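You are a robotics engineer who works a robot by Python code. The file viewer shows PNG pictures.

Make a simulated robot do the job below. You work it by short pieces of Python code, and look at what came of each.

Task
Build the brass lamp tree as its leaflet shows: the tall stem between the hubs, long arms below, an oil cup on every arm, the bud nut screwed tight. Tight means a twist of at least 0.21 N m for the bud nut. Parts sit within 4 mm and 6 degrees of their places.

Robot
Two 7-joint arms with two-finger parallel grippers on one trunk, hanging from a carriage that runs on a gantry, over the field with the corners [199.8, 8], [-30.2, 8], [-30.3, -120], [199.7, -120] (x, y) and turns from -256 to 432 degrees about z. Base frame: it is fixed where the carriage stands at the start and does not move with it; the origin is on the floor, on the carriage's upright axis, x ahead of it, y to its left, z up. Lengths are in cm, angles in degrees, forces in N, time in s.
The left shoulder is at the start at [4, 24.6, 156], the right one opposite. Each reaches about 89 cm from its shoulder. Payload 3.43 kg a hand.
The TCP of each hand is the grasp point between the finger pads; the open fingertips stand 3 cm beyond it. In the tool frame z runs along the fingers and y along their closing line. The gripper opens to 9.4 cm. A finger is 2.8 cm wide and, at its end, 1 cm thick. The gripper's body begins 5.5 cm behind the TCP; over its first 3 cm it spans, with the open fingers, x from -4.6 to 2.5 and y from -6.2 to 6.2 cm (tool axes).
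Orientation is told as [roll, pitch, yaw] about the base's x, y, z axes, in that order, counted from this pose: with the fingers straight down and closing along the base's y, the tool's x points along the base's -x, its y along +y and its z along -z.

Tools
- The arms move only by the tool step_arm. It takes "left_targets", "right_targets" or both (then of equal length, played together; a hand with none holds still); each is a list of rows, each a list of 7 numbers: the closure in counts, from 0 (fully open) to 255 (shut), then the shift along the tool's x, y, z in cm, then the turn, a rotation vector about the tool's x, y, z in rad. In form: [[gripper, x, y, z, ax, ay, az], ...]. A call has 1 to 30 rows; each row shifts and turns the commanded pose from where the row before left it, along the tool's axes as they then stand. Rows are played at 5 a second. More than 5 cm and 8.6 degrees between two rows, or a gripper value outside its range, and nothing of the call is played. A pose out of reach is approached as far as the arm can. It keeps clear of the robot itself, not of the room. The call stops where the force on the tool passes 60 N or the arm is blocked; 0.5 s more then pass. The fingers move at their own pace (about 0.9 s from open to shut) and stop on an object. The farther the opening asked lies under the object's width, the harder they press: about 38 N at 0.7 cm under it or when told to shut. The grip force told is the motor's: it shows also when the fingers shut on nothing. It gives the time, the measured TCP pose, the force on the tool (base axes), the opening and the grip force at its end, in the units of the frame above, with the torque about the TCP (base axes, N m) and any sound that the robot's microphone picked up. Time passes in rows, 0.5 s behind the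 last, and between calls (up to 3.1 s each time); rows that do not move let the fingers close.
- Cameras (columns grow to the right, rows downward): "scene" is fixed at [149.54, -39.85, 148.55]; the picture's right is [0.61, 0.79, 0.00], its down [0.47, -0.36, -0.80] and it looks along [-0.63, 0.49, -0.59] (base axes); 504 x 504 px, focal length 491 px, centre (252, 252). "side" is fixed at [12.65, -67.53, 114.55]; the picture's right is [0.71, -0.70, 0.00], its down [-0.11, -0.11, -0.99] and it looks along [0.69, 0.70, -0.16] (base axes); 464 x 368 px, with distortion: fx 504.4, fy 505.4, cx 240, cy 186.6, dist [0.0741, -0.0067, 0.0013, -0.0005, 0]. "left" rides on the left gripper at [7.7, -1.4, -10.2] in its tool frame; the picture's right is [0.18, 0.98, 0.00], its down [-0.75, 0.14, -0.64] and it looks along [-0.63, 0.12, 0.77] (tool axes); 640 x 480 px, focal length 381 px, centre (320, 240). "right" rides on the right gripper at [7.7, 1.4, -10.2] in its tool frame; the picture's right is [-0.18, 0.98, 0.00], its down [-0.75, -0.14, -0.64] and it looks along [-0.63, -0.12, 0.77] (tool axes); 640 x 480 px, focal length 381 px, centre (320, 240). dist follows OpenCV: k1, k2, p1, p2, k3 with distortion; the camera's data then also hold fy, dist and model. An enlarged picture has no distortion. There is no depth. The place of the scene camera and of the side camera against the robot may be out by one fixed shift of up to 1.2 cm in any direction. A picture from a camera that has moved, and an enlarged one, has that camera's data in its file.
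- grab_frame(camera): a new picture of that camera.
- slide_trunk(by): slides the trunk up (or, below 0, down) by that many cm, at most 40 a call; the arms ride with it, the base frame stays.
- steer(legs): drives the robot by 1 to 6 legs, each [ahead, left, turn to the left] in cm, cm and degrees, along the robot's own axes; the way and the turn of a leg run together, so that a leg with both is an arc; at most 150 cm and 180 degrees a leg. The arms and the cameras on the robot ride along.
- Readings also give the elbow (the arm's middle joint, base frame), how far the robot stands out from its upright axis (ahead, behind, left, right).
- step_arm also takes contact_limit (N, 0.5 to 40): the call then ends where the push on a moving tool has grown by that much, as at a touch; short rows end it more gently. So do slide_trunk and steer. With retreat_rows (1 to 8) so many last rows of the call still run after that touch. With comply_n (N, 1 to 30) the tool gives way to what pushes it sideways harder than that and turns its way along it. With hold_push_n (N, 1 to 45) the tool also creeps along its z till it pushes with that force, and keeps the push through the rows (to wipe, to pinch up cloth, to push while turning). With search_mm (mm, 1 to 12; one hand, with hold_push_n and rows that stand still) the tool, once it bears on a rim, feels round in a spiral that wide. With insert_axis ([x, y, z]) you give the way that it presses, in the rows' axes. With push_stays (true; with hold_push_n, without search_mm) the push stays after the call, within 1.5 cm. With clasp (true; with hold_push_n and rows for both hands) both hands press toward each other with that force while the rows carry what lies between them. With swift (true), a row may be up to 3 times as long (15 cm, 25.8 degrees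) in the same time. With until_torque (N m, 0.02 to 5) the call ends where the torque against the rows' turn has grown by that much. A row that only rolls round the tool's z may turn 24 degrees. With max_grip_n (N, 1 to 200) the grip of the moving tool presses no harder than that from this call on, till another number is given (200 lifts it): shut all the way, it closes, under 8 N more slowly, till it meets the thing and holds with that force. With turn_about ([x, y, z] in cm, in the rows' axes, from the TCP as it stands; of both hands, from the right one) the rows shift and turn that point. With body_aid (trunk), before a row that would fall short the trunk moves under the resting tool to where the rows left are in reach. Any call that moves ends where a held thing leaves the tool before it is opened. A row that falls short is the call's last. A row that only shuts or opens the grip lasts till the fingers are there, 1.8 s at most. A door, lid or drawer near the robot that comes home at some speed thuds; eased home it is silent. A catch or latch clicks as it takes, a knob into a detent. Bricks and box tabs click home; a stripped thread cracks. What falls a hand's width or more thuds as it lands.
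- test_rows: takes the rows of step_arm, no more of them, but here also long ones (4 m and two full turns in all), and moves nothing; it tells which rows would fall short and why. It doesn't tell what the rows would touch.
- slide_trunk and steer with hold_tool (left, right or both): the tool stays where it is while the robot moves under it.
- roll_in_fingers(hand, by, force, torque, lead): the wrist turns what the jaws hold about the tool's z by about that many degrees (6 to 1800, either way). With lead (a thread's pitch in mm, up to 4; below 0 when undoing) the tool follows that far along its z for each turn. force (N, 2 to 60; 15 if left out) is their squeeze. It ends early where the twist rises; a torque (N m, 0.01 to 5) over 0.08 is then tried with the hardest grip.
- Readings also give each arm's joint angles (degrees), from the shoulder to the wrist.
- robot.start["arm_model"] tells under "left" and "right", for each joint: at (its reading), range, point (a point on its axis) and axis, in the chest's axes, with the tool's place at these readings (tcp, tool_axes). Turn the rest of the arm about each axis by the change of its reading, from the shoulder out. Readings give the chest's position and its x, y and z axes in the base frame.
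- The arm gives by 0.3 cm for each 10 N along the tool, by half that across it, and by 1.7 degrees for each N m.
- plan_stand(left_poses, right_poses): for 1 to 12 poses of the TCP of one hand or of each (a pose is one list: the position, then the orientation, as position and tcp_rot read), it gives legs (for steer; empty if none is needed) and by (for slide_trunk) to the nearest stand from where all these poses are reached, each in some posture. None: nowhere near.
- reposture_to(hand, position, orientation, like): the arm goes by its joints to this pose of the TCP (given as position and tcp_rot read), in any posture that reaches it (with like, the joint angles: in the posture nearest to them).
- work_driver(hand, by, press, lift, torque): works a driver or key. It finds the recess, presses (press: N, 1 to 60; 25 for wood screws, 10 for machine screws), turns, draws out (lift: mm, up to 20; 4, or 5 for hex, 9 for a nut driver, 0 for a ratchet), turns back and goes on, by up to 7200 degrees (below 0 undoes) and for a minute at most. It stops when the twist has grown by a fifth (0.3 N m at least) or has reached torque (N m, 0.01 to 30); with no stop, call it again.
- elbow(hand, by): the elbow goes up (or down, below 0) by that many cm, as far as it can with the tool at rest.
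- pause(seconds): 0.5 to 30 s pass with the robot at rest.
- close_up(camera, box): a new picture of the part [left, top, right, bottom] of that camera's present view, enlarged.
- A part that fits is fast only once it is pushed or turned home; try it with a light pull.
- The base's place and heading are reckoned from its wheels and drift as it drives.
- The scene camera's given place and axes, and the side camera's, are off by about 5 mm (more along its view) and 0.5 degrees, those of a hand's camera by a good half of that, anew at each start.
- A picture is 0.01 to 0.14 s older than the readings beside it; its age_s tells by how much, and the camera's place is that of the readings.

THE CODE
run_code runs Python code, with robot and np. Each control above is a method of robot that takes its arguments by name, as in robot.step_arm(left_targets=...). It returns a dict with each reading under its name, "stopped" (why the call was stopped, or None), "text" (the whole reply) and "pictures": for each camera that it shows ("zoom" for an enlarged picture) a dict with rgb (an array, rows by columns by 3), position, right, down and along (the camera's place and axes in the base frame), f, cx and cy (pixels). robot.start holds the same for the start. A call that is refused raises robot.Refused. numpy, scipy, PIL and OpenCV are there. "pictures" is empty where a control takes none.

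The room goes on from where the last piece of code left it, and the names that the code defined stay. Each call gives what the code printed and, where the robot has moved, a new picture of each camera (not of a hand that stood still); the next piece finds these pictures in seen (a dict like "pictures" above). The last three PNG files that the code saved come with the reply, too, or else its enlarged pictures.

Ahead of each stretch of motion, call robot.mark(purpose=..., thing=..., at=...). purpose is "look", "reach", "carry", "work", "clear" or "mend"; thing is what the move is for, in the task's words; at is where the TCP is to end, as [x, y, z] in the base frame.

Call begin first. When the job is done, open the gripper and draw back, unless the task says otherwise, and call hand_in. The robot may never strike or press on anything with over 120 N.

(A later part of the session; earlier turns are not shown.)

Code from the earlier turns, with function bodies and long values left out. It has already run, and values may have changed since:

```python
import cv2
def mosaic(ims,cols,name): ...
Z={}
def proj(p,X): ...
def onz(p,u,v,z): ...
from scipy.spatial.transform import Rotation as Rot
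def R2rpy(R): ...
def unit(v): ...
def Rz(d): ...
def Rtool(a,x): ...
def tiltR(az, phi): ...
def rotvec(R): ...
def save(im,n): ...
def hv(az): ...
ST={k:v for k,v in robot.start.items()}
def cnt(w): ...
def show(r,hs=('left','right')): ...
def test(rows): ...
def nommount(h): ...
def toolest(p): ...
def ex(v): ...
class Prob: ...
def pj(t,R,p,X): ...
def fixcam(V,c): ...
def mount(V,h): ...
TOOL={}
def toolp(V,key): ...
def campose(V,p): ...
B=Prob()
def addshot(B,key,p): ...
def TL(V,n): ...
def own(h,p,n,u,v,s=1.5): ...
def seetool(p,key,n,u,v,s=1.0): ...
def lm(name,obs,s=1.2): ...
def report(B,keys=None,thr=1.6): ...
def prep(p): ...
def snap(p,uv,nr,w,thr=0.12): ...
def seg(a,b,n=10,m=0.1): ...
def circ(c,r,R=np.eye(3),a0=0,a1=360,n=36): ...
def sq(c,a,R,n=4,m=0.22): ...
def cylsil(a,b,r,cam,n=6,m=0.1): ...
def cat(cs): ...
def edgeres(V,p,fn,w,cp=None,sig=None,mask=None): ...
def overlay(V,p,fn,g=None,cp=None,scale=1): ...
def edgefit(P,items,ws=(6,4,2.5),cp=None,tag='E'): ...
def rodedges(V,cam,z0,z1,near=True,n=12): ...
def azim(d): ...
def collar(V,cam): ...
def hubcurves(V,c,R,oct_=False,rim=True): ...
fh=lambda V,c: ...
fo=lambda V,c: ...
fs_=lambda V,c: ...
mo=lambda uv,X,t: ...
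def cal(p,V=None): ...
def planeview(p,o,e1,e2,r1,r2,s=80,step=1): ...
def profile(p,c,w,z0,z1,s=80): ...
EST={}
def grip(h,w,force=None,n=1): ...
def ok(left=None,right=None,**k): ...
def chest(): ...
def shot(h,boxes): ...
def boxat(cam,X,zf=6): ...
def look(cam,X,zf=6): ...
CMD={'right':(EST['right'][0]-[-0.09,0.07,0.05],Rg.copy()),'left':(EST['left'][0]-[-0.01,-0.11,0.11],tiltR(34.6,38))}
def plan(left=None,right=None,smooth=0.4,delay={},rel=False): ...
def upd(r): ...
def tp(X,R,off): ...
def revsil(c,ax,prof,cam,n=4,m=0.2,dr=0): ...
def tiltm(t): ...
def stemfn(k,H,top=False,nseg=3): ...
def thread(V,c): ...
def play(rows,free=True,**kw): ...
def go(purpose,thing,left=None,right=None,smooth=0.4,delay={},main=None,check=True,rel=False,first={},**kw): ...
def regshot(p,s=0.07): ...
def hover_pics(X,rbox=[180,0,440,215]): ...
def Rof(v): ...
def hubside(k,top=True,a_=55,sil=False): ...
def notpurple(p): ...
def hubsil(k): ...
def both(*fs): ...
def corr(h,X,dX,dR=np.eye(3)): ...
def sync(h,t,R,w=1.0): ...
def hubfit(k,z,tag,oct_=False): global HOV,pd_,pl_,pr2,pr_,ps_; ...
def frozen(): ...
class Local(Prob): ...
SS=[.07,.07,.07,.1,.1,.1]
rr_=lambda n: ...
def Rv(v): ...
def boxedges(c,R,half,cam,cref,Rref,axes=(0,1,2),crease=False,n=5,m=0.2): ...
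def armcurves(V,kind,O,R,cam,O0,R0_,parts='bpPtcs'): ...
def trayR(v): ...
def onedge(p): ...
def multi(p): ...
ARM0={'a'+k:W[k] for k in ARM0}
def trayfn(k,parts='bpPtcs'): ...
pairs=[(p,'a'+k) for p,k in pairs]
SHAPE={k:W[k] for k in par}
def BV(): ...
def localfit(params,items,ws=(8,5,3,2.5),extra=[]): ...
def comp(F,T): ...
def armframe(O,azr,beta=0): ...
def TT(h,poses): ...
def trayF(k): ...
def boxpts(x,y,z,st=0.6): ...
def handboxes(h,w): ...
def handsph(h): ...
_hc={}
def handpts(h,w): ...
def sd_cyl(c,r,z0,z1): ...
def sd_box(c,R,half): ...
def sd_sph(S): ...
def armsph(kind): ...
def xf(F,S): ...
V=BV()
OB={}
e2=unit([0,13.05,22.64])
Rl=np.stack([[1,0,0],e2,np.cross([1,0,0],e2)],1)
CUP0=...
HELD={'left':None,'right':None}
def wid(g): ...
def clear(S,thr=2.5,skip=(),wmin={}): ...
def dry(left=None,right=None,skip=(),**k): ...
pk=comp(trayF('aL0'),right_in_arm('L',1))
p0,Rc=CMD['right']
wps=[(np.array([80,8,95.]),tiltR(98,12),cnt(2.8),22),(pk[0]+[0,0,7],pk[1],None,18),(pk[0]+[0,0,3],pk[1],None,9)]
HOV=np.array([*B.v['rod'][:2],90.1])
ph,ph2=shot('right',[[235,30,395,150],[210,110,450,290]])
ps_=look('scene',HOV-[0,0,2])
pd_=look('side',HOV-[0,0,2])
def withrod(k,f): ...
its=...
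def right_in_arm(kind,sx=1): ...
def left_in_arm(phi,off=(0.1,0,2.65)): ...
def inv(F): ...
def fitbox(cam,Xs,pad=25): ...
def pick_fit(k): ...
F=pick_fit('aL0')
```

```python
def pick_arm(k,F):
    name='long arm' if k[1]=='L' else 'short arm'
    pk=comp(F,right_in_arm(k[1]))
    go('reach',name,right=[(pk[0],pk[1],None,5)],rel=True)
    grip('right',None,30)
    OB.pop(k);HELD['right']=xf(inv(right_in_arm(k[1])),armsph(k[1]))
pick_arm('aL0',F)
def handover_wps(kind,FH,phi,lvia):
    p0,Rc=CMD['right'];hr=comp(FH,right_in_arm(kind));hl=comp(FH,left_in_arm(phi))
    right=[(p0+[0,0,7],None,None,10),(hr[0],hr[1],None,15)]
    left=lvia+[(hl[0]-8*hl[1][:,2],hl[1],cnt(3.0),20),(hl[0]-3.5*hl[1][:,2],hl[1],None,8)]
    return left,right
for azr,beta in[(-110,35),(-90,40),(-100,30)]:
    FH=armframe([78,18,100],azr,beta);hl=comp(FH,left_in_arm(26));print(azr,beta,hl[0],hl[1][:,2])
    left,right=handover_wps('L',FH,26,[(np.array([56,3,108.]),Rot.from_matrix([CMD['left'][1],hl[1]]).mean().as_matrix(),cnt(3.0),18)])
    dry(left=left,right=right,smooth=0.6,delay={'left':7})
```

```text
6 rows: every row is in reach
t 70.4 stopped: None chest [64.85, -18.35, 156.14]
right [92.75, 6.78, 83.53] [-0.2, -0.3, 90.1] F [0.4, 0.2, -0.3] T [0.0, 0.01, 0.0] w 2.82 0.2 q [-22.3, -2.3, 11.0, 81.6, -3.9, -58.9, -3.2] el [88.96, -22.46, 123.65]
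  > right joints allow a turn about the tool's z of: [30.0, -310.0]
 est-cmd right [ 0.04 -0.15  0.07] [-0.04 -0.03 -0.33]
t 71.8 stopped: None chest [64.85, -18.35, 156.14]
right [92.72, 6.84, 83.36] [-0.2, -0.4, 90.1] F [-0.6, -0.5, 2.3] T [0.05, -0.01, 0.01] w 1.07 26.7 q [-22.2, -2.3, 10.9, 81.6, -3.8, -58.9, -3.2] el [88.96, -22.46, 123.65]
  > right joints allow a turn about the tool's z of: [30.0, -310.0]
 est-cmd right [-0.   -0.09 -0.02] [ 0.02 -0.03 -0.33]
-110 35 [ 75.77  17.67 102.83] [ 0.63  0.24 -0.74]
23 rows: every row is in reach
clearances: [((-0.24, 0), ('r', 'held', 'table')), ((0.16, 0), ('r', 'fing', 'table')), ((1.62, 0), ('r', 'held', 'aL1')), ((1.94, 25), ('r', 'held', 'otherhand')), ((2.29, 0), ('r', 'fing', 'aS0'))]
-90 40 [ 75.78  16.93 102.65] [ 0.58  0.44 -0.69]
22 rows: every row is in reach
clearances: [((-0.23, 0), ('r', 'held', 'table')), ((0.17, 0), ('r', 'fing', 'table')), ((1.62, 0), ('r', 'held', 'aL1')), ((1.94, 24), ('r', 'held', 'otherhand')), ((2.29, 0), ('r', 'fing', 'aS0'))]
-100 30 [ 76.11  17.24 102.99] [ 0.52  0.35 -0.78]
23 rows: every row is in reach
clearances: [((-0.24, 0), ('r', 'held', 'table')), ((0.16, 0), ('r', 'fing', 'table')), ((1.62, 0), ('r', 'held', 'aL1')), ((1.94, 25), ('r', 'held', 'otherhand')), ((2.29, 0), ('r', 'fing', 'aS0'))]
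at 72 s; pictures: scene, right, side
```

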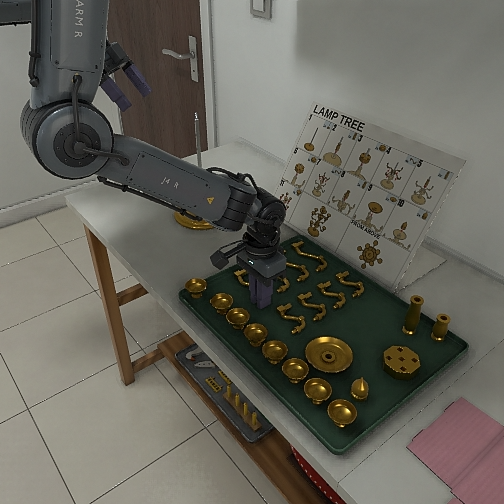

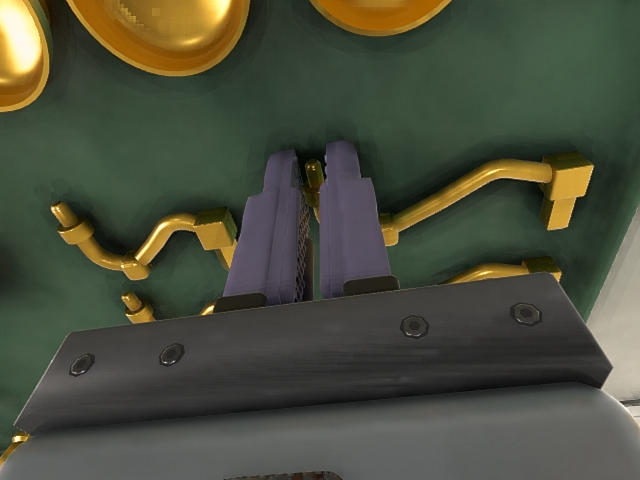

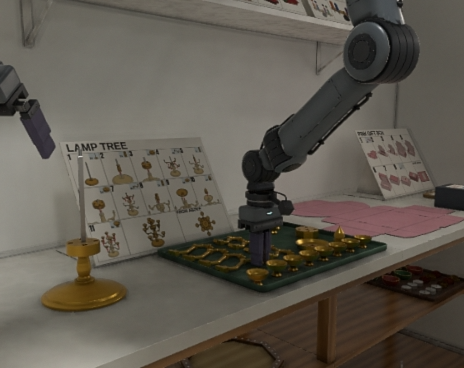

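```python
def Fof(F0,v): return F0[0]+v[:3],ex(v[3:])@F0[1]
def armfn(kind,F0,parts='bpPtcs',key='arm'): return lambda V,c:armcurves(V,kind,*Fof(F0,V[key]),c,F0[0],F0[1],parts)
def inhand_fit(kind,Fin,parts='bpPt',ws=(9,6,4,2.5),h='right'):
    F0=comp(EST[h],Fin);pa,=shot(h,[fitbox(h,xf(F0,armsph(kind))[:,:3])])
    F0=comp(TOOL[pa['key']],Fin)
    its=[(pa,armfn(kind,F0,parts),notpurple(pa))]
    L=SHAPE['arm'+kind][0]
    def held(V):
        F=Fof(F0,V['arm']);return (F[0]+F[1]@[L,0,1.8]-(F0[0]+F0[1]@[L,0,1.8]))@TOOL[pa['key']][1]/np.array([0.15,0.03,0.1])
    W=localfit({pa['key']:(np.zeros(6),1e-3),'arm':(np.zeros(6),[1,1,1,3,3,3])},its,ws=ws,extra=[('held',held)])
    save(overlay(W,*its[0][:2]),'a.png')
    return comp(inv(TOOL[pa['key']]),Fof(F0,W['arm']))
AinR=inhand_fit('L',inv(right_in_arm('L')))
print(AinR[0],inv(right_in_arm('L'))[0])
```

```text
edges n/rms px: [(76, 0.76)]
  R20 [-0. -0. -0. -0.  0.  0.] [0. 0. 0. 0. 0. 0.]
  arm [-0.01 -0.09  0.11  1.22  0.25  0.65] [0.01 0.02 0.02 0.48 0.32 0.27]
[-2.11  9.49  2.49] [-2.2   9.48  2.6 ]
at 72 s; pictures: a.png
```

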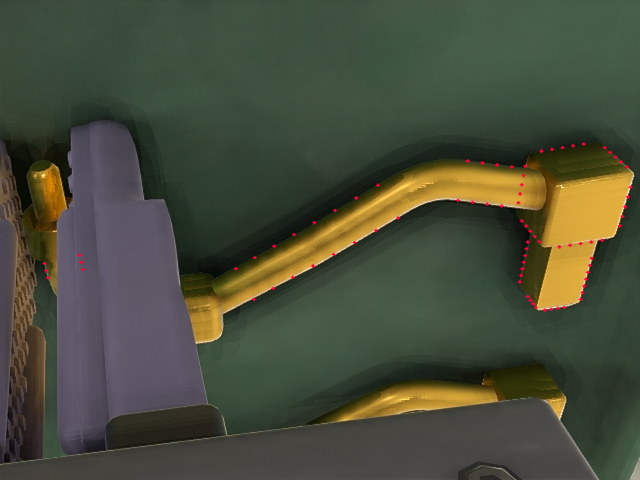

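```python
FH=armframe([78,18,100],-105,35);hl=comp(FH,left_in_arm(26))
left,right=handover_wps('L',FH,26,[(np.array([56,3,108.]),Rot.from_matrix([CMD['left'][1],hl[1]]).mean().as_matrix(),cnt(3.0),18)])
dry(left=left,right=right,smooth=0.6,delay={'left':7})
r=go('carry','long arm',left=left,right=right,smooth=0.6,delay={'left':7})
```

```text
23 rows: every row is in reach
clearances: [((-0.23, 0), ('r', 'held', 'table')), ((0.17, 0), ('r', 'fing', 'table')), ((1.62, 0), ('r', 'held', 'aL1')), ((1.94, 25), ('r', 'held', 'otherhand')), ((2.29, 0), ('r', 'fing', 'aS0'))]
23 rows: every row is in reach
t 79.5 stopped: None chest [64.85, -18.36, 156.16]
left [73.69, 16.35, 105.25] [-37.5, -21.1, 90.7] F [0.0, -0.5, 0.5] T [0.02, -0.02, 0.01] w 2.96 0.1 q [-12.7, -7.7, -25.1, 96.1, -31.8, -53.7, 40.4] el [46.13, -20.34, 123.09]
right [76.23, 8.58, 103.24] [-0.2, 54.9, -15.3] F [-0.6, -0.2, -1.1] T [-0.04, -0.04, 0.01] w 1.07 27.7 q [-28.5, 13.8, 6.1, 104.7, -67.6, -16.2, 172.7] el [98.91, -24.52, 125.63]
  > left joints allow a turn about the tool's z of: [330.0, 0.0]
  > right joints allow a turn about the tool's z of: [0.0, -360.0]
 est-cmd left [-0.05 -0.1  -0.16] [-0.    0.32  0.21]
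 est-cmd right [-0.16 -0.01 -0.08] [-0.13 -0.01 -0.16]
at 79 s; pictures: scene, right, left, side
```

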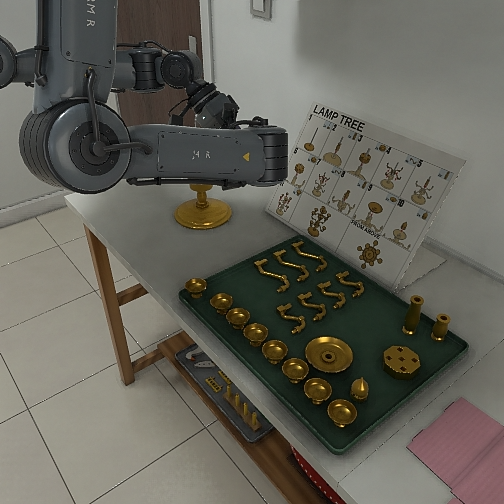

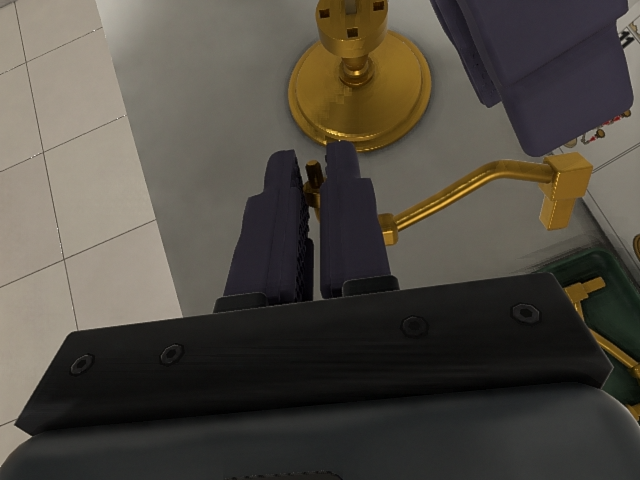

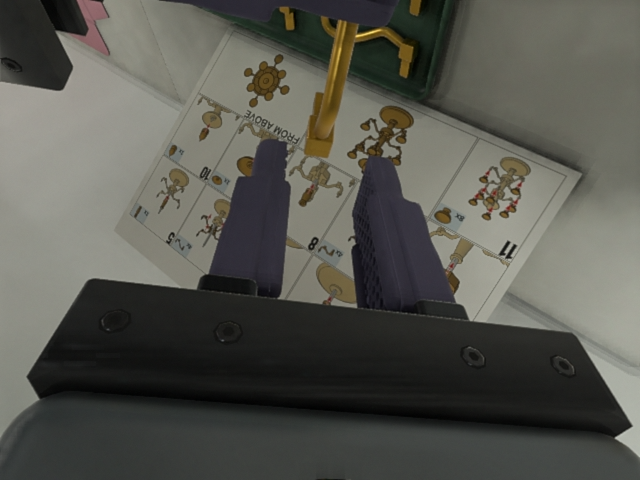

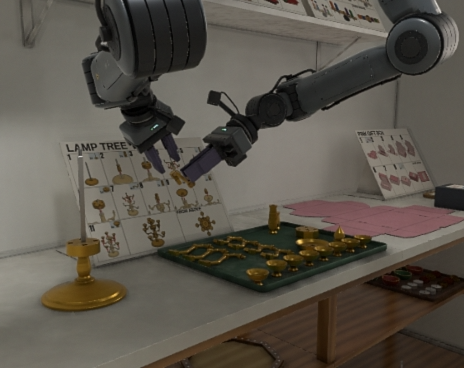

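```python
def handocc(W,p,hands,margin=0.12):
    # true where the sight line to a point is clear of the hands' boxes
    def f(uv,X,t):
        okk=np.ones(len(X),bool)
        for h,(po,Ro),w in hands:
            a=(t-po)@Ro;b=(X-po)@Ro;d=b-a;d[abs(d)<1e-9]=1e-9
            for bx in sum(handboxes(h,w).values(),[]):
                bx=np.array(bx)+[-margin,margin];t0=(bx[:,0]-a)/d;t1=(bx[:,1]-a)/d
                lo=np.minimum(t0,t1).max(1);hi=np.maximum(t0,t1).min(1);okk&=~((lo<hi)&(lo<1)&(hi>0))
        return okk
    return f
def ho_fit(kind,Fin,show_=True):
    F0=comp(EST['right'],Fin);Sx=xf(F0,armsph(kind))[:,:3];L=SHAPE['arm'+kind][0]
    pa,=shot('right',[fitbox('right',Sx)]);pb,=shot('left',[fitbox('left',xf(F0,np.array([[0,0,1.4,0],[0,0,-1.8,0],[4.5,0,0.6,0]]))[:,:3],20)])
    kr,kl=pa['key'],pb['key'];F0=comp(TOOL[kr],Fin)
    hands=[('right',TOOL[kr],ST['right_grip_width']),('left',TOOL[kl],ST['left_grip_width'])]
    occ=handocc(None,None,hands)
    its=[(pa,armfn(kind,F0,'bpPt'),occ),(pb,armfn(kind,F0,'bpt'),occ)]
    def held(V):
        F=comp(inv(toolp(V,kr)),Fof(F0,V['arm']));return (F[0]+F[1]@[L,0,1.8]-(Fin[0]+Fin[1]@[L,0,1.8]))/np.array([0.1,0.03,0.1])
    W=localfit({kr:(np.zeros(6),SS),kl:(np.zeros(6),SS),'arm':(np.zeros(6),[1,1,1,2,2,2])},its,ws=(12,8,5,3,2.5),extra=[('held',held)])
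    if show_: mosaic([overlay(W,*it[:2]) for it in its],2,'a.png')
    F=Fof(F0,W['arm']);EST['left']=toolp(W,kl);EST['right']=toolp(W,kr)
    print('arm in right',comp(inv(EST['right']),F)[0],Fin[0]);return F
F=ho_fit('L',AinR)
hl=comp(F,left_in_arm(26));print(EST['left'][1].T@(hl[0]-EST['left'][0]),np.degrees(rotvec(EST['left'][1].T@hl[1])))
```

```text
edges n/rms px: [(72, 0.98), (47, 1.02)]
  R21 [ 0.05  0.    0.01  0.02 -0.03 -0.06] [0.05 0.05 0.05 0.1  0.1  0.09]
  L21 [-0.05 -0.   -0.01 -0.02  0.04  0.04] [0.05 0.05 0.05 0.1  0.1  0.1 ]
  arm [ 0.07  0.02 -0.05  0.85 -0.01 -0.38] [0.05 0.06 0.06 0.23 0.2  0.12]
arm in right [-2.16  9.51  2.51] [-2.11  9.49  2.49]
[-0.09 -0.07  3.45] [ 1.86 -0.85  0.61]
at 79 s; pictures: a.png
```

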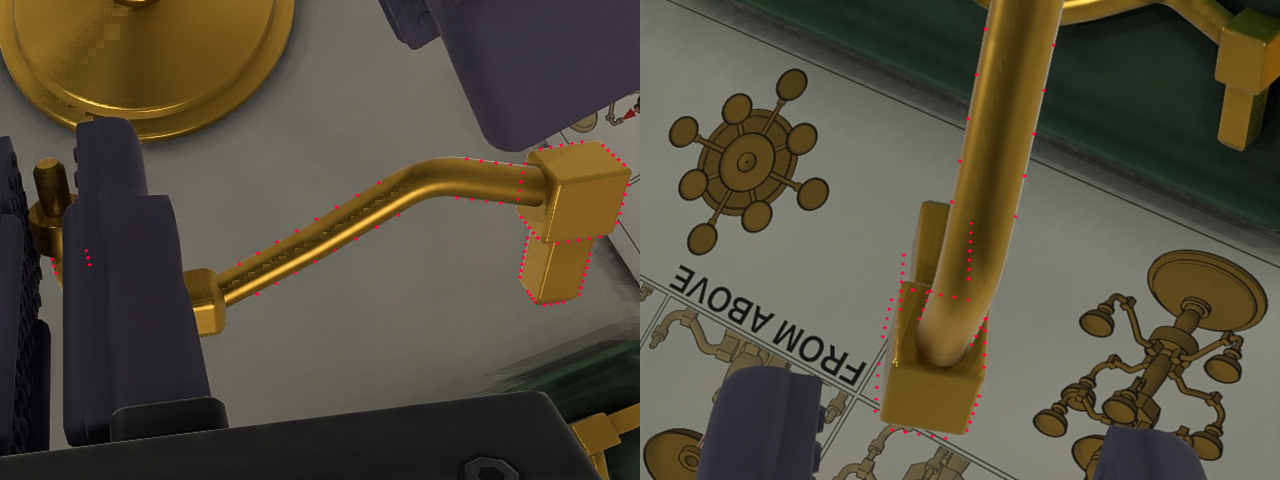

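```python
def selfocc(kind,F):
    S=armsph(kind)[:-5];L=SHAPE['arm'+kind][0]
    def f(uv,X,t):
        a=(t-F[0])@F[1];b=(X-F[0])@F[1];d=a-b;D=np.linalg.norm(d,axis=1);d/=D[:,None]
        w=S[None,:,:3]-b[:,None];s=(w*d[:,None]).sum(-1);dist=np.linalg.norm(w-s[...,None]*d[:,None],axis=-1)
        onblock=b[:,0]<0.75
        hid=((dist<0.36+0.13)&(s>-0.1)).any(1)&onblock
        # the block hides the peg and the start of the tube
        bx=np.array([[-.72,.72],[-.72,.72],[-.08,1.42]]);dd=d.copy();dd[abs(dd)<1e-9]=1e-9
        t0=(bx[:,0]-b)/dd;t1=(bx[:,1]-b)/dd;lo=np.minimum(t0,t1).max(1);hi=np.maximum(t0,t1).min(1)
        hid|=(lo<hi)&(lo>0)
        return ~hid
    return f
def andm(*fs): return lambda uv,X,t:np.logical_and.reduce([f(uv,X,t) for f in fs])
def overlay2(V,it):
    p,fn=it[:2];im=np.ascontiguousarray(p['rgb'].copy());t,R=campose(V,p);X=cat(fn(V,t))[0];uv=pj(t,R,p,X)
    m=it[2](uv,X,t) if len(it)>2 and it[2] else np.ones(len(X),bool)
    for u,v in uv[m]-0.5:
        if abs(u)<5000 and abs(v)<5000: cv2.circle(im,(int(round(u*16)),int(round(v*16))),18,(255,0,60),-1,cv2.LINE_AA,4)
    return im
def ho_fit(kind,Fin,show_=True):
    F0=comp(EST['right'],Fin);Sx=xf(F0,armsph(kind))[:,:3];L=SHAPE['arm'+kind][0]
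    pa,=shot('right',[fitbox('right',Sx)]);pb,=shot('left',[fitbox('left',xf(F0,np.array([[0,0,1.4,0],[0,0,-1.8,0],[4.5,0,0.6,0]]))[:,:3],20)])
    pc=look('side',F0[0]+F0[1]@[2,0,0])
    kr,kl=pa['key'],pb['key'];F0=comp(TOOL[kr],Fin)
    hands=[('right',TOOL[kr],ST['right_grip_width']),('left',TOOL[kl],ST['left_grip_width'])]
    occ=andm(handocc(None,None,hands),selfocc(kind,F0))
    its=[(pa,armfn(kind,F0,'bpPt'),occ),(pb,armfn(kind,F0,'bpPt'),occ)]
    def held(V):
        F=comp(inv(toolp(V,kr)),Fof(F0,V['arm']));return np.r_[(F[0]+F[1]@[L,0,1.8]-(Fin[0]+Fin[1]@[L,0,1.8]))/np.array([0.1,0.03,0.1]),np.degrees(rotvec(F[1]@Fin[1].T))/0.7]
    W=localfit({kr:(np.zeros(6),SS),kl:(np.zeros(6),SS),'arm':(np.zeros(6),[1,1,1,2,2,2])},its,ws=(16,12,8,5,3),extra=[('held',held)])
    if show_: mosaic([overlay2(W,it) for it in its]+[overlay2(W,(pc,armfn(kind,F0),occ))],3,'a.png')
    F=Fof(F0,W['arm']);EST['left']=toolp(W,kl);EST['right']=toolp(W,kr)
    print('arm in right',comp(inv(EST['right']),F)[0],Fin[0]);return F
F=ho_fit('L',AinR)
hl=comp(F,left_in_arm(26));print(EST['left'][1].T@(hl[0]-EST['left'][0]),np.degrees(rotvec(EST['left'][1].T@hl[1])))
```

```text
edges n/rms px: [(61, 0.89), (40, 1.25)]
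  R21 [ 0.05 -0.01 -0.02 -0.01 -0.01 -0.09] [0.05 0.05 0.05 0.1  0.1  0.09]
  L21 [-0.05  0.01  0.02  0.01  0.01  0.08] [0.05 0.05 0.05 0.1  0.1  0.09]
  arm [ 0.08  0.   -0.1   0.36  0.2  -0.35] [0.05 0.05 0.05 0.2  0.18 0.12]
arm in right [-2.17  9.51  2.52] [-2.11  9.49  2.49]
[-0.05 -0.06  3.52] [ 1.63 -0.39  0.37]
at 79 s; pictures: a.png
```

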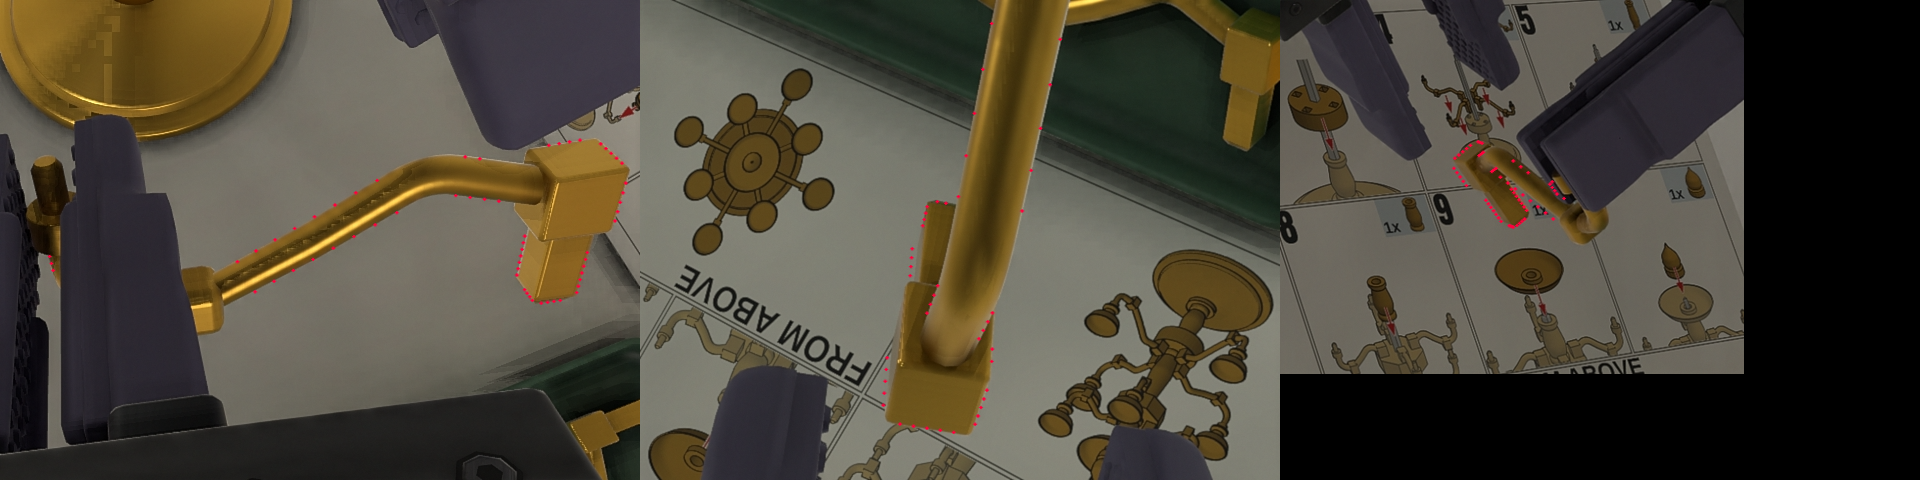

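```python
def boxedges(c,R,half,cam,cref,Rref,axes=(0,1,2),rho=0.0,n=5,m=0.2):
    out=[];cl=Rref.T@(cam-cref);half=np.array(half)
    for ax in axes:
        i,j=[k for k in range(3) if k!=ax]
        for si in(1,-1):
            for sj in(1,-1):
                f1=si*cl[i]>HREF;f2=sj*cl[j]>HREF
                if f1!=f2:
                    nn=np.zeros(3);nn[i]=abs(cl[j])*si;nn[j]=abs(cl[i])*sj;nn/=np.linalg.norm(nn)
                    a=np.zeros(3);a[i]=si*(half[i]-rho);a[j]=sj*(half[j]-rho);a+=rho*nn;b=a.copy();a[ax]=-half[ax];b[ax]=half[ax]
                    out.append(seg(c+R@a,c+R@b,n,m))
    return out
HREF=0.5
def armcurves(V,kind,O,R,cam,O0,R0_,parts='bpPtcs'):
    hb,Hb,hp,Lp,rc,u0,u1,rs,u2,rt=V['armd'];L,a1,a2,b1,b2=V['arm'+kind];ht,rb,rp,ch=V['arme'];cs=[]
    X=lambda r,u:O+R@[r,0,u];X0=lambda r,u:O0+R0_@[r,0,u]
    if 'b' in parts: cs+=boxedges(X(0,Hb/2),R,[hb,ht,Hb/2],cam,X0(0,0.67),R0_,rho=rb)
    Rp=Rz(45) if kind=='S' else np.eye(3)
    if 'p' in parts: cs+=boxedges(X(0,-0.95),R@Rp,[hp,hp,0.6],cam,X0(0,-0.95),R0_@Rp,axes=(2,),rho=rp,n=8,m=0.05)
    if 'P' in parts:
        e=boxedges(X(0,-Lp+1),R@Rp,[hp,hp,1],cam,X0(0,-0.8),R0_@Rp,axes=(0,1),rho=ch,n=4,m=0.28)
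        e0=boxedges(X0(0,-0.8),R0_@Rp,[0.4,0.4,1],cam,X0(0,-0.8),R0_@Rp,axes=(0,1),n=4,m=0.28)
        cs+=[a for a,b in zip(e,e0) if (b[0].mean(0)-O0)@R0_[:,2]<-1.2]
    if 't' in parts:
        r1,r2=(3.3,6.0) if kind=='L' else (2.4,3.6)
        cs+=cylsil(X(r1,a1),X(r2,a2),rt,cam,8 if kind=='L' else 5,0)+cylsil(X(L,0.8),X(L,1.2),rt,cam,3,0)
        if kind=='L': cs+=cylsil(X(1.2,b1),X(2.0,b2),rt,cam,4,0)
    if 'c' in parts:
        cs+=cylsil(X(L,u0),X(L,u1),rc,cam,4,0.2)
        cl=R0_.T@(cam-X0(9.48 if kind=='L' else 5.96,1.8));a=np.degrees(np.arctan2(cl[1],cl[0]))
        cs+=[circ(X(L,u0),rc,R,a-55,a+55,7),circ(X(L,u1),rc,R,a-55,a+55,7)]
    if 's' in parts: cs+=cylsil(X(L,2.45),X(L,2.9),rs,cam,5,0)
    return cs
SHAPE['arme']=np.array([0.62,0.08,0.04,0.15])
kind='L';F0=comp(EST['right'],comp(inv(EST['right']),F));Sx=xf(F0,armsph(kind))[:,:3]
pa,=shot('right',[fitbox('right',Sx)]);pb,=shot('left',[fitbox('left',xf(F0,np.array([[0,0,1.4,0],[0,0,-1.8,0],[4.5,0,0.6,0]]))[:,:3],20)]);pc=look('side',F0[0]+F0[1]@[2,0,0])
pa2,=shot('right',[[510,140,620,240]])
kr,kl=pa['key'],pb['key'];F0=(F0[0],F0[1]@ex([-1.2,0,0]))
occ=andm(handocc(None,None,[('right',TOOL[kr],1.1),('left',TOOL[kl],3.0)]),selfocc(kind,F0))
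its2=[(pa,armfn(kind,F0,'bpPt'),occ),(pb,armfn(kind,F0,'bpPt'),occ),(pc,armfn(kind,F0,'bpP'),occ),(pa2,armfn(kind,F0,'bpP'),occ)]
its=[(p,trayfn(k),andm(notpurple(p),selfocc(k[1],trayF(k))) if p['cam']!='scene' else selfocc(k[1],trayF(k))) for p,k in pairs]
par={k:(SHAPE[k]*[1,1,1,0,1,1],[.3,.3,.05,.2,.3,2]) for k in ARM0}
par.update(armd=(SHAPE['armd'],0.1),armL=(SHAPE['armL'],0.3),armS=(SHAPE['armS'],0.3),arme=(SHAPE['arme'],0.08),arm=(np.zeros(6),[1,1,1,2,2,2]))
par[kr]=(np.zeros(6),SS);par[kl]=(np.zeros(6),SS)
W=localfit(par,its2+its,ws=(7,5,3,2.5))
mosaic([overlay2(W,it) for it in its2],2,'a.png')
F=Fof(F0,W['arm']);hl=comp(F,left_in_arm(26));El=toolp(W,kl);print(El[1].T@(hl[0]-El[0]),np.degrees(rotvec(El[1].T@hl[1])))
```

```text
edges n/rms px: [(71, 0.82), (45, 1.02), (42, 0.86), (46, 0.7), (98, 0.65), (69, 0.69), (39, 0.62), (95, 0.53), (109, 0.51), (66, 0.55), (46, 0.45), (58, 0.83), (108, 0.44), (109, 0.44), (111, 0.44), (110, 0.5), (92, 0.5), (93, 0.51), (92, 0.53), (93, 0.51), (93, 0.51), (104, 0.76), (104, 0.75), (109, 0.79), (112, 0.67), (92, 0.75)]
  aL0 [83.12  9.05 80.94 -0.05 -0.03  0.42] [0.01 0.01 0.01 0.18 0.11 0.12]
  aS0 [97.38  9.03 80.89 -0.06 -0.24  0.6 ] [0.01 0.01 0.02 0.18 0.19 0.17]
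  aL1 [83.13 14.65 80.95 -0.    0.01  0.43] [0.01 0.01 0.01 0.18 0.1  0.11]
  aS1 [97.41 14.63 80.91 -0.02 -0.39  0.45] [0.01 0.01 0.01 0.18 0.16 0.18]
  aL2 [83.15 20.26 80.95  0.08 -0.02  0.38] [0.01 0.01 0.01 0.18 0.1  0.12]
  aS2 [97.41 20.26 80.88  0.04 -0.46  0.37] [0.01 0.02 0.02 0.18 0.16 0.18]
  aL3 [83.17 25.87 80.95  0.1   0.01  0.33] [0.01 0.01 0.01 0.18 0.11 0.14]
  aS3 [97.42 25.87 80.89  0.03 -0.39  0.34] [0.01 0.02 0.02 0.19 0.19 0.2 ]
  armd [0.62 1.35 0.36 1.84 0.59 1.48 2.19 0.3  3.1  0.36] [0.01 0.02 0.01 0.02 0.   0.02 0.02 0.   0.1  0.  ]
  armL [ 9.48  1.2  -0.19  1.11  1.39] [0.01 0.01 0.02 0.01 0.01]
  armS [ 5.97  0.91 -0.05  1.    1.  ] [0.01 0.02 0.02 0.3  0.3 ]
  arme [ 0.56 -0.01 -0.15  0.19] [0.01 0.03 0.03 0.04]
  arm [ 0.   -0.05  0.08  0.01 -0.33  0.32] [0.04 0.05 0.01 0.19 0.16 0.12]
  R21 [ 0.07 -0.05  0.04 -0.01  0.05  0.04] [0.04 0.05 0.03 0.1  0.1  0.09]
  L21 [ 0.    0.01  0.1   0.03 -0.07 -0.07] [0.03 0.04 0.03 0.1  0.09 0.09]
[ 0.   -0.08  3.46] [ 0.61 -0.71  0.46]
at 79 s; pictures: a.png
```

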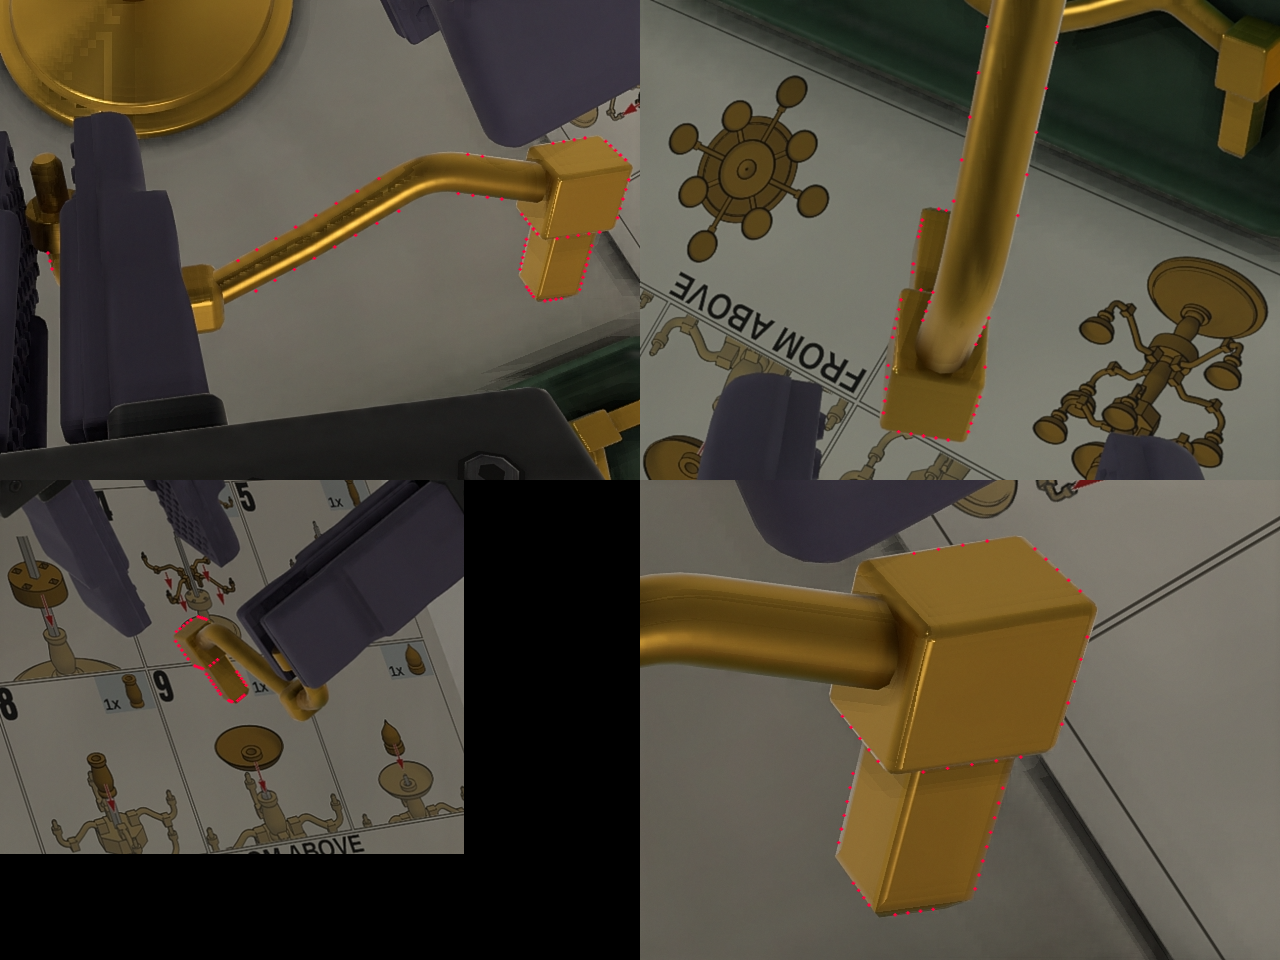

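```python
for k in list(ARM0)+['armd','armL','armS']: SHAPE[k]=W[k]
SHAPE['armd'][[0,2]]=[0.64,0.39];SHAPE['arme']=np.array([0.57,0.04,0.0,0.17])
EST['left']=El;EST['right']=toolp(W,kr)
Rt=El[1]@ex([0.3,-0.6,0.3])
r=go('reach','long arm',left=[(hl[0],Rt,None,5)],rel=True)
r=grip('left',None,38);show(r,['right'])
```

```text
6 rows: every row is in reach
t 81.1 stopped: None chest [64.86, -18.34, 156.16]
left [75.8, 17.43, 102.73] [-37.9, -21.4, 90.7] F [-0.3, 0.3, -0.2] T [0.03, -0.02, -0.02] w 2.96 0.0 q [-9.4, -8.6, -27.8, 88.1, -26.5, -48.9, 37.4] el [46.86, -18.44, 122.62]
  > left joints allow a turn about the tool's z of: [330.0, 0.0]
 est-cmd left [-0.07  0.02 -0.13] [-0.35  0.31  0.08]
t 81.9 stopped: None chest [64.85, -18.35, 156.16]
left [75.79, 17.43, 102.72] [-37.9, -21.4, 90.7] F [0.7, 0.4, -0.3] T [0.02, -0.05, 0.01] w 1.1 38.3 q [-9.4, -8.6, -27.8, 88.1, -26.5, -48.9, 37.4] el [46.86, -18.44, 122.62]
  > left joints allow a turn about the tool's z of: [330.0, 0.0]
 est-cmd left [-0.07  0.01 -0.14] [-0.35  0.31  0.07]
t 81.9 stopped: None chest [64.85, -18.35, 156.16]
right [76.22, 8.58, 103.24] [-0.1, 54.9, -15.3] F [0.7, -0.1, -0.2] T [-0.04, 0.01, -0.01] w 1.07 26.8 q [-28.5, 13.8, 6.1, 104.7, -67.6, -16.2, 172.7] el [98.91, -24.52, 125.63]
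  > left joints allow a turn about the tool's z of: [330.0, 0.0]
at 82 s; pictures: scene, left, side
```

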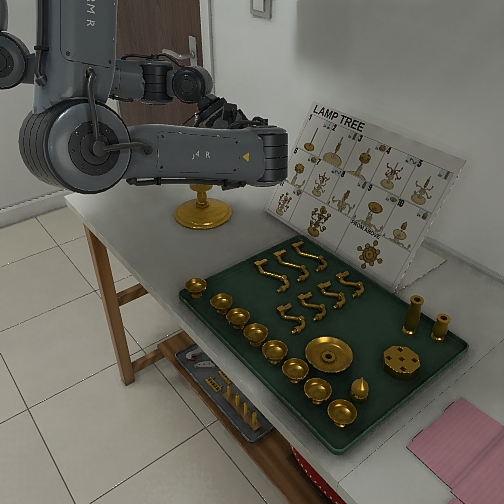

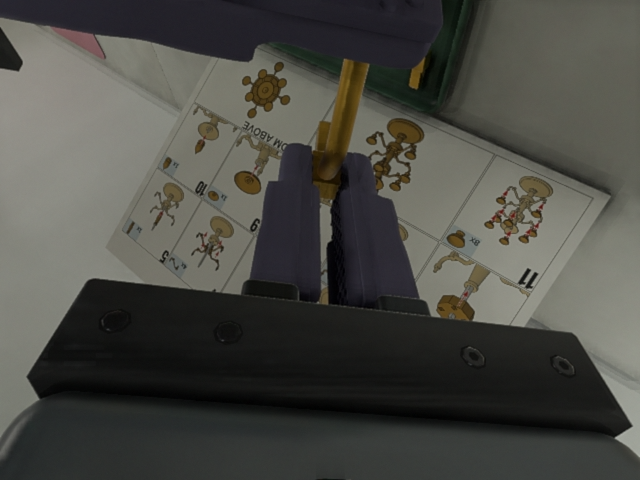

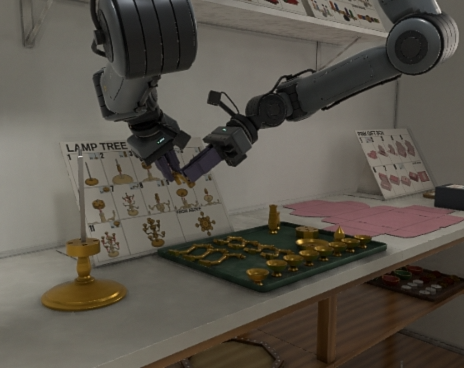

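```python
def release_right(kind):
    name='long arm' if kind=='L' else 'short arm'
    p0,Rc=CMD['right'];HELD['right']=None
    go('clear',name,right=[(p0-4*Rc[:,2],None,None,9)],first={'right':2.8})
def left_fit(kind,phi):
    Fin=inv(left_in_arm(phi));F0=comp(EST['left'],Fin);Sx=xf(F0,armsph(kind))[:,:3]
    pa,pa2=shot('right',[fitbox('right',Sx),fitbox('right',xf(F0,np.array([[0,0,1.4,0],[0,0,-1.8,0],[3,0,1,0]]))[:,:3],20)])
    pb,=shot('left',[fitbox('left',xf(F0,np.array([[0,0,1.4,0],[0,0,-1.8,0],[5.5,0,0.0,0]]))[:,:3],20)])
    kr,kl=pa['key'],pb['key'];F0=comp(TOOL[kl],Fin)
    occ=andm(handocc(None,None,[('right',TOOL[kr],ST['right_grip_width']),('left',TOOL[kl],ST['left_grip_width'])],0.08),selfocc(kind,F0))
    its=[(pa,armfn(kind,F0,'pPtcs'),occ),(pa2,armfn(kind,F0,'pPt'),occ),(pb,armfn(kind,F0,'pPt'),occ)]
    def held(V):
        F=comp(inv(toolp(V,kl)),Fof(F0,V['arm']));return np.r_[(F[0]-Fin[0])/np.array([0.15,0.03,0.15]),np.degrees(rotvec(F[1]@Fin[1].T))/np.array([0.25,1.5,0.25])]
    W=localfit({kr:(np.zeros(6),SS),kl:(np.zeros(6),SS),'arm':(np.zeros(6),[1,1,1,2,2,2])},its,ws=(14,10,7,5,3),extra=[('held',held)])
    mosaic([overlay2(W,it) for it in its],3,'a.png')
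    Fl=comp(inv(toolp(W,kl)),Fof(F0,W['arm']));print('arm in left',Fl[0],'nominal',Fin[0],'turn',np.degrees(rotvec(Fl[1]@Fin[1].T)))
    HELD['left']=xf(Fl,armsph(kind));return Fl
release_right('L')
AinL=left_fit('L',26)
```

```text
6 rows: every row is in reach
t 84.0 stopped: None chest [64.85, -18.35, 156.14]
right [79.54, 7.56, 105.51] [-0.1, 54.9, -15.3] F [0.2, -0.1, -0.3] T [-0.02, 0.02, 0.0] w 2.77 0.2 q [-28.4, 5.9, 20.3, 107.6, -83.4, -19.8, 173.0] el [94.74, -25.55, 125.18]
  > right joints allow a turn about the tool's z of: [0.0, -360.0]
 est-cmd right [-0.04 -0.13 -0.06] [-0.03 -0.02 -0.22]
edges n/rms px: [(76, 1.06), (28, 0.89), (31, 0.95)]
  R24 [-0.01  0.02  0.03 -0.02  0.02  0.02] [0.05 0.05 0.05 0.1  0.1  0.09]
  L24 [ 0.01 -0.02 -0.03  0.04 -0.02 -0.02] [0.05 0.05 0.05 0.1  0.1  0.09]
  arm [-0.07 -0.07  0.08  0.36  0.02  0.04] [0.05 0.05 0.05 0.14 0.18 0.1 ]
arm in left [ 0.56 -0.01  3.43] nominal [0.55 0.   3.58] turn [-0.05 -0.29  0.16]
at 84 s; pictures: scene, right, side, a.png
```

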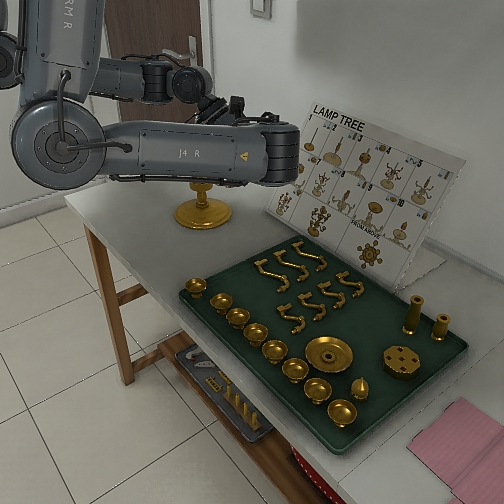

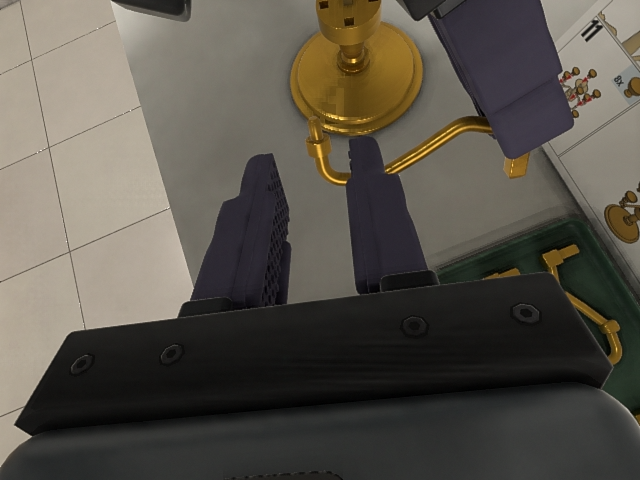

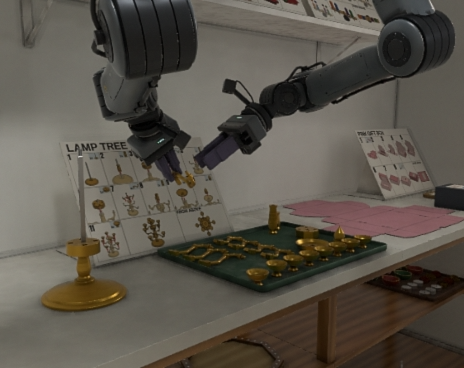

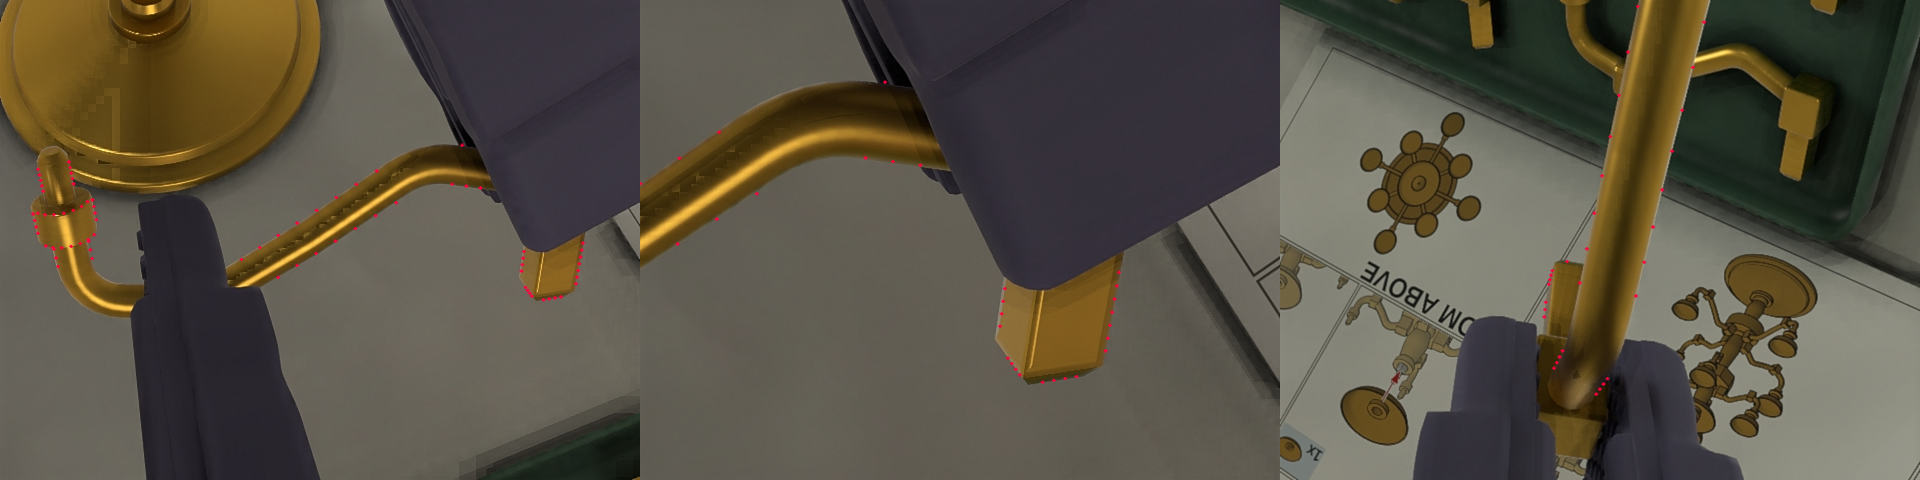

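```python
HUB1=B.v['h1'].copy();HUB1[3:5]=0
def socket(H,k,oct_=False):
    az=H[5]+90*k+(45 if oct_ else 0);return armframe(H[:3]+2.2*hv(az),az)
def left_for(F,Fl): return comp(F,inv(Fl))
def up(F,d): return F[0]+np.array(d,float),F[1]
def next_pick_wps(k):
    pk=comp(trayF(k),right_in_arm(k[1]));return [(pk[0]+[0,0,9],pk[1],cnt(2.8),18),(pk[0]+[0,0,3],pk[1],None,9)]
FS=socket(HUB1,3);hov=left_for(up(FS,[0,0,2.4]),AinL)
left=[(hov[0]+4.5*FS[1][:,0]+[0,0,4],hov[1],None,15),(hov[0],hov[1],None,7)]
right=next_pick_wps('aL1')
dry(left=left,right=right,smooth=0.6,delay={'right':3})
```

```text
25 rows: every row is in reach
clearances: [((0.23, 15), ('l', 'fing', 'rod')), ((0.63, 15), ('l', 'held', 'hub')), ((0.87, 27), ('l', 'held', 'rod')), ((0.91, 15), ('l', 'body', 'rod')), ((2.24, 27), ('r', 'fing', 'aL1')), ((2.46, 15), ('l', 'fing', 'hub'))]
at 84 s; pictures: scene, side
```

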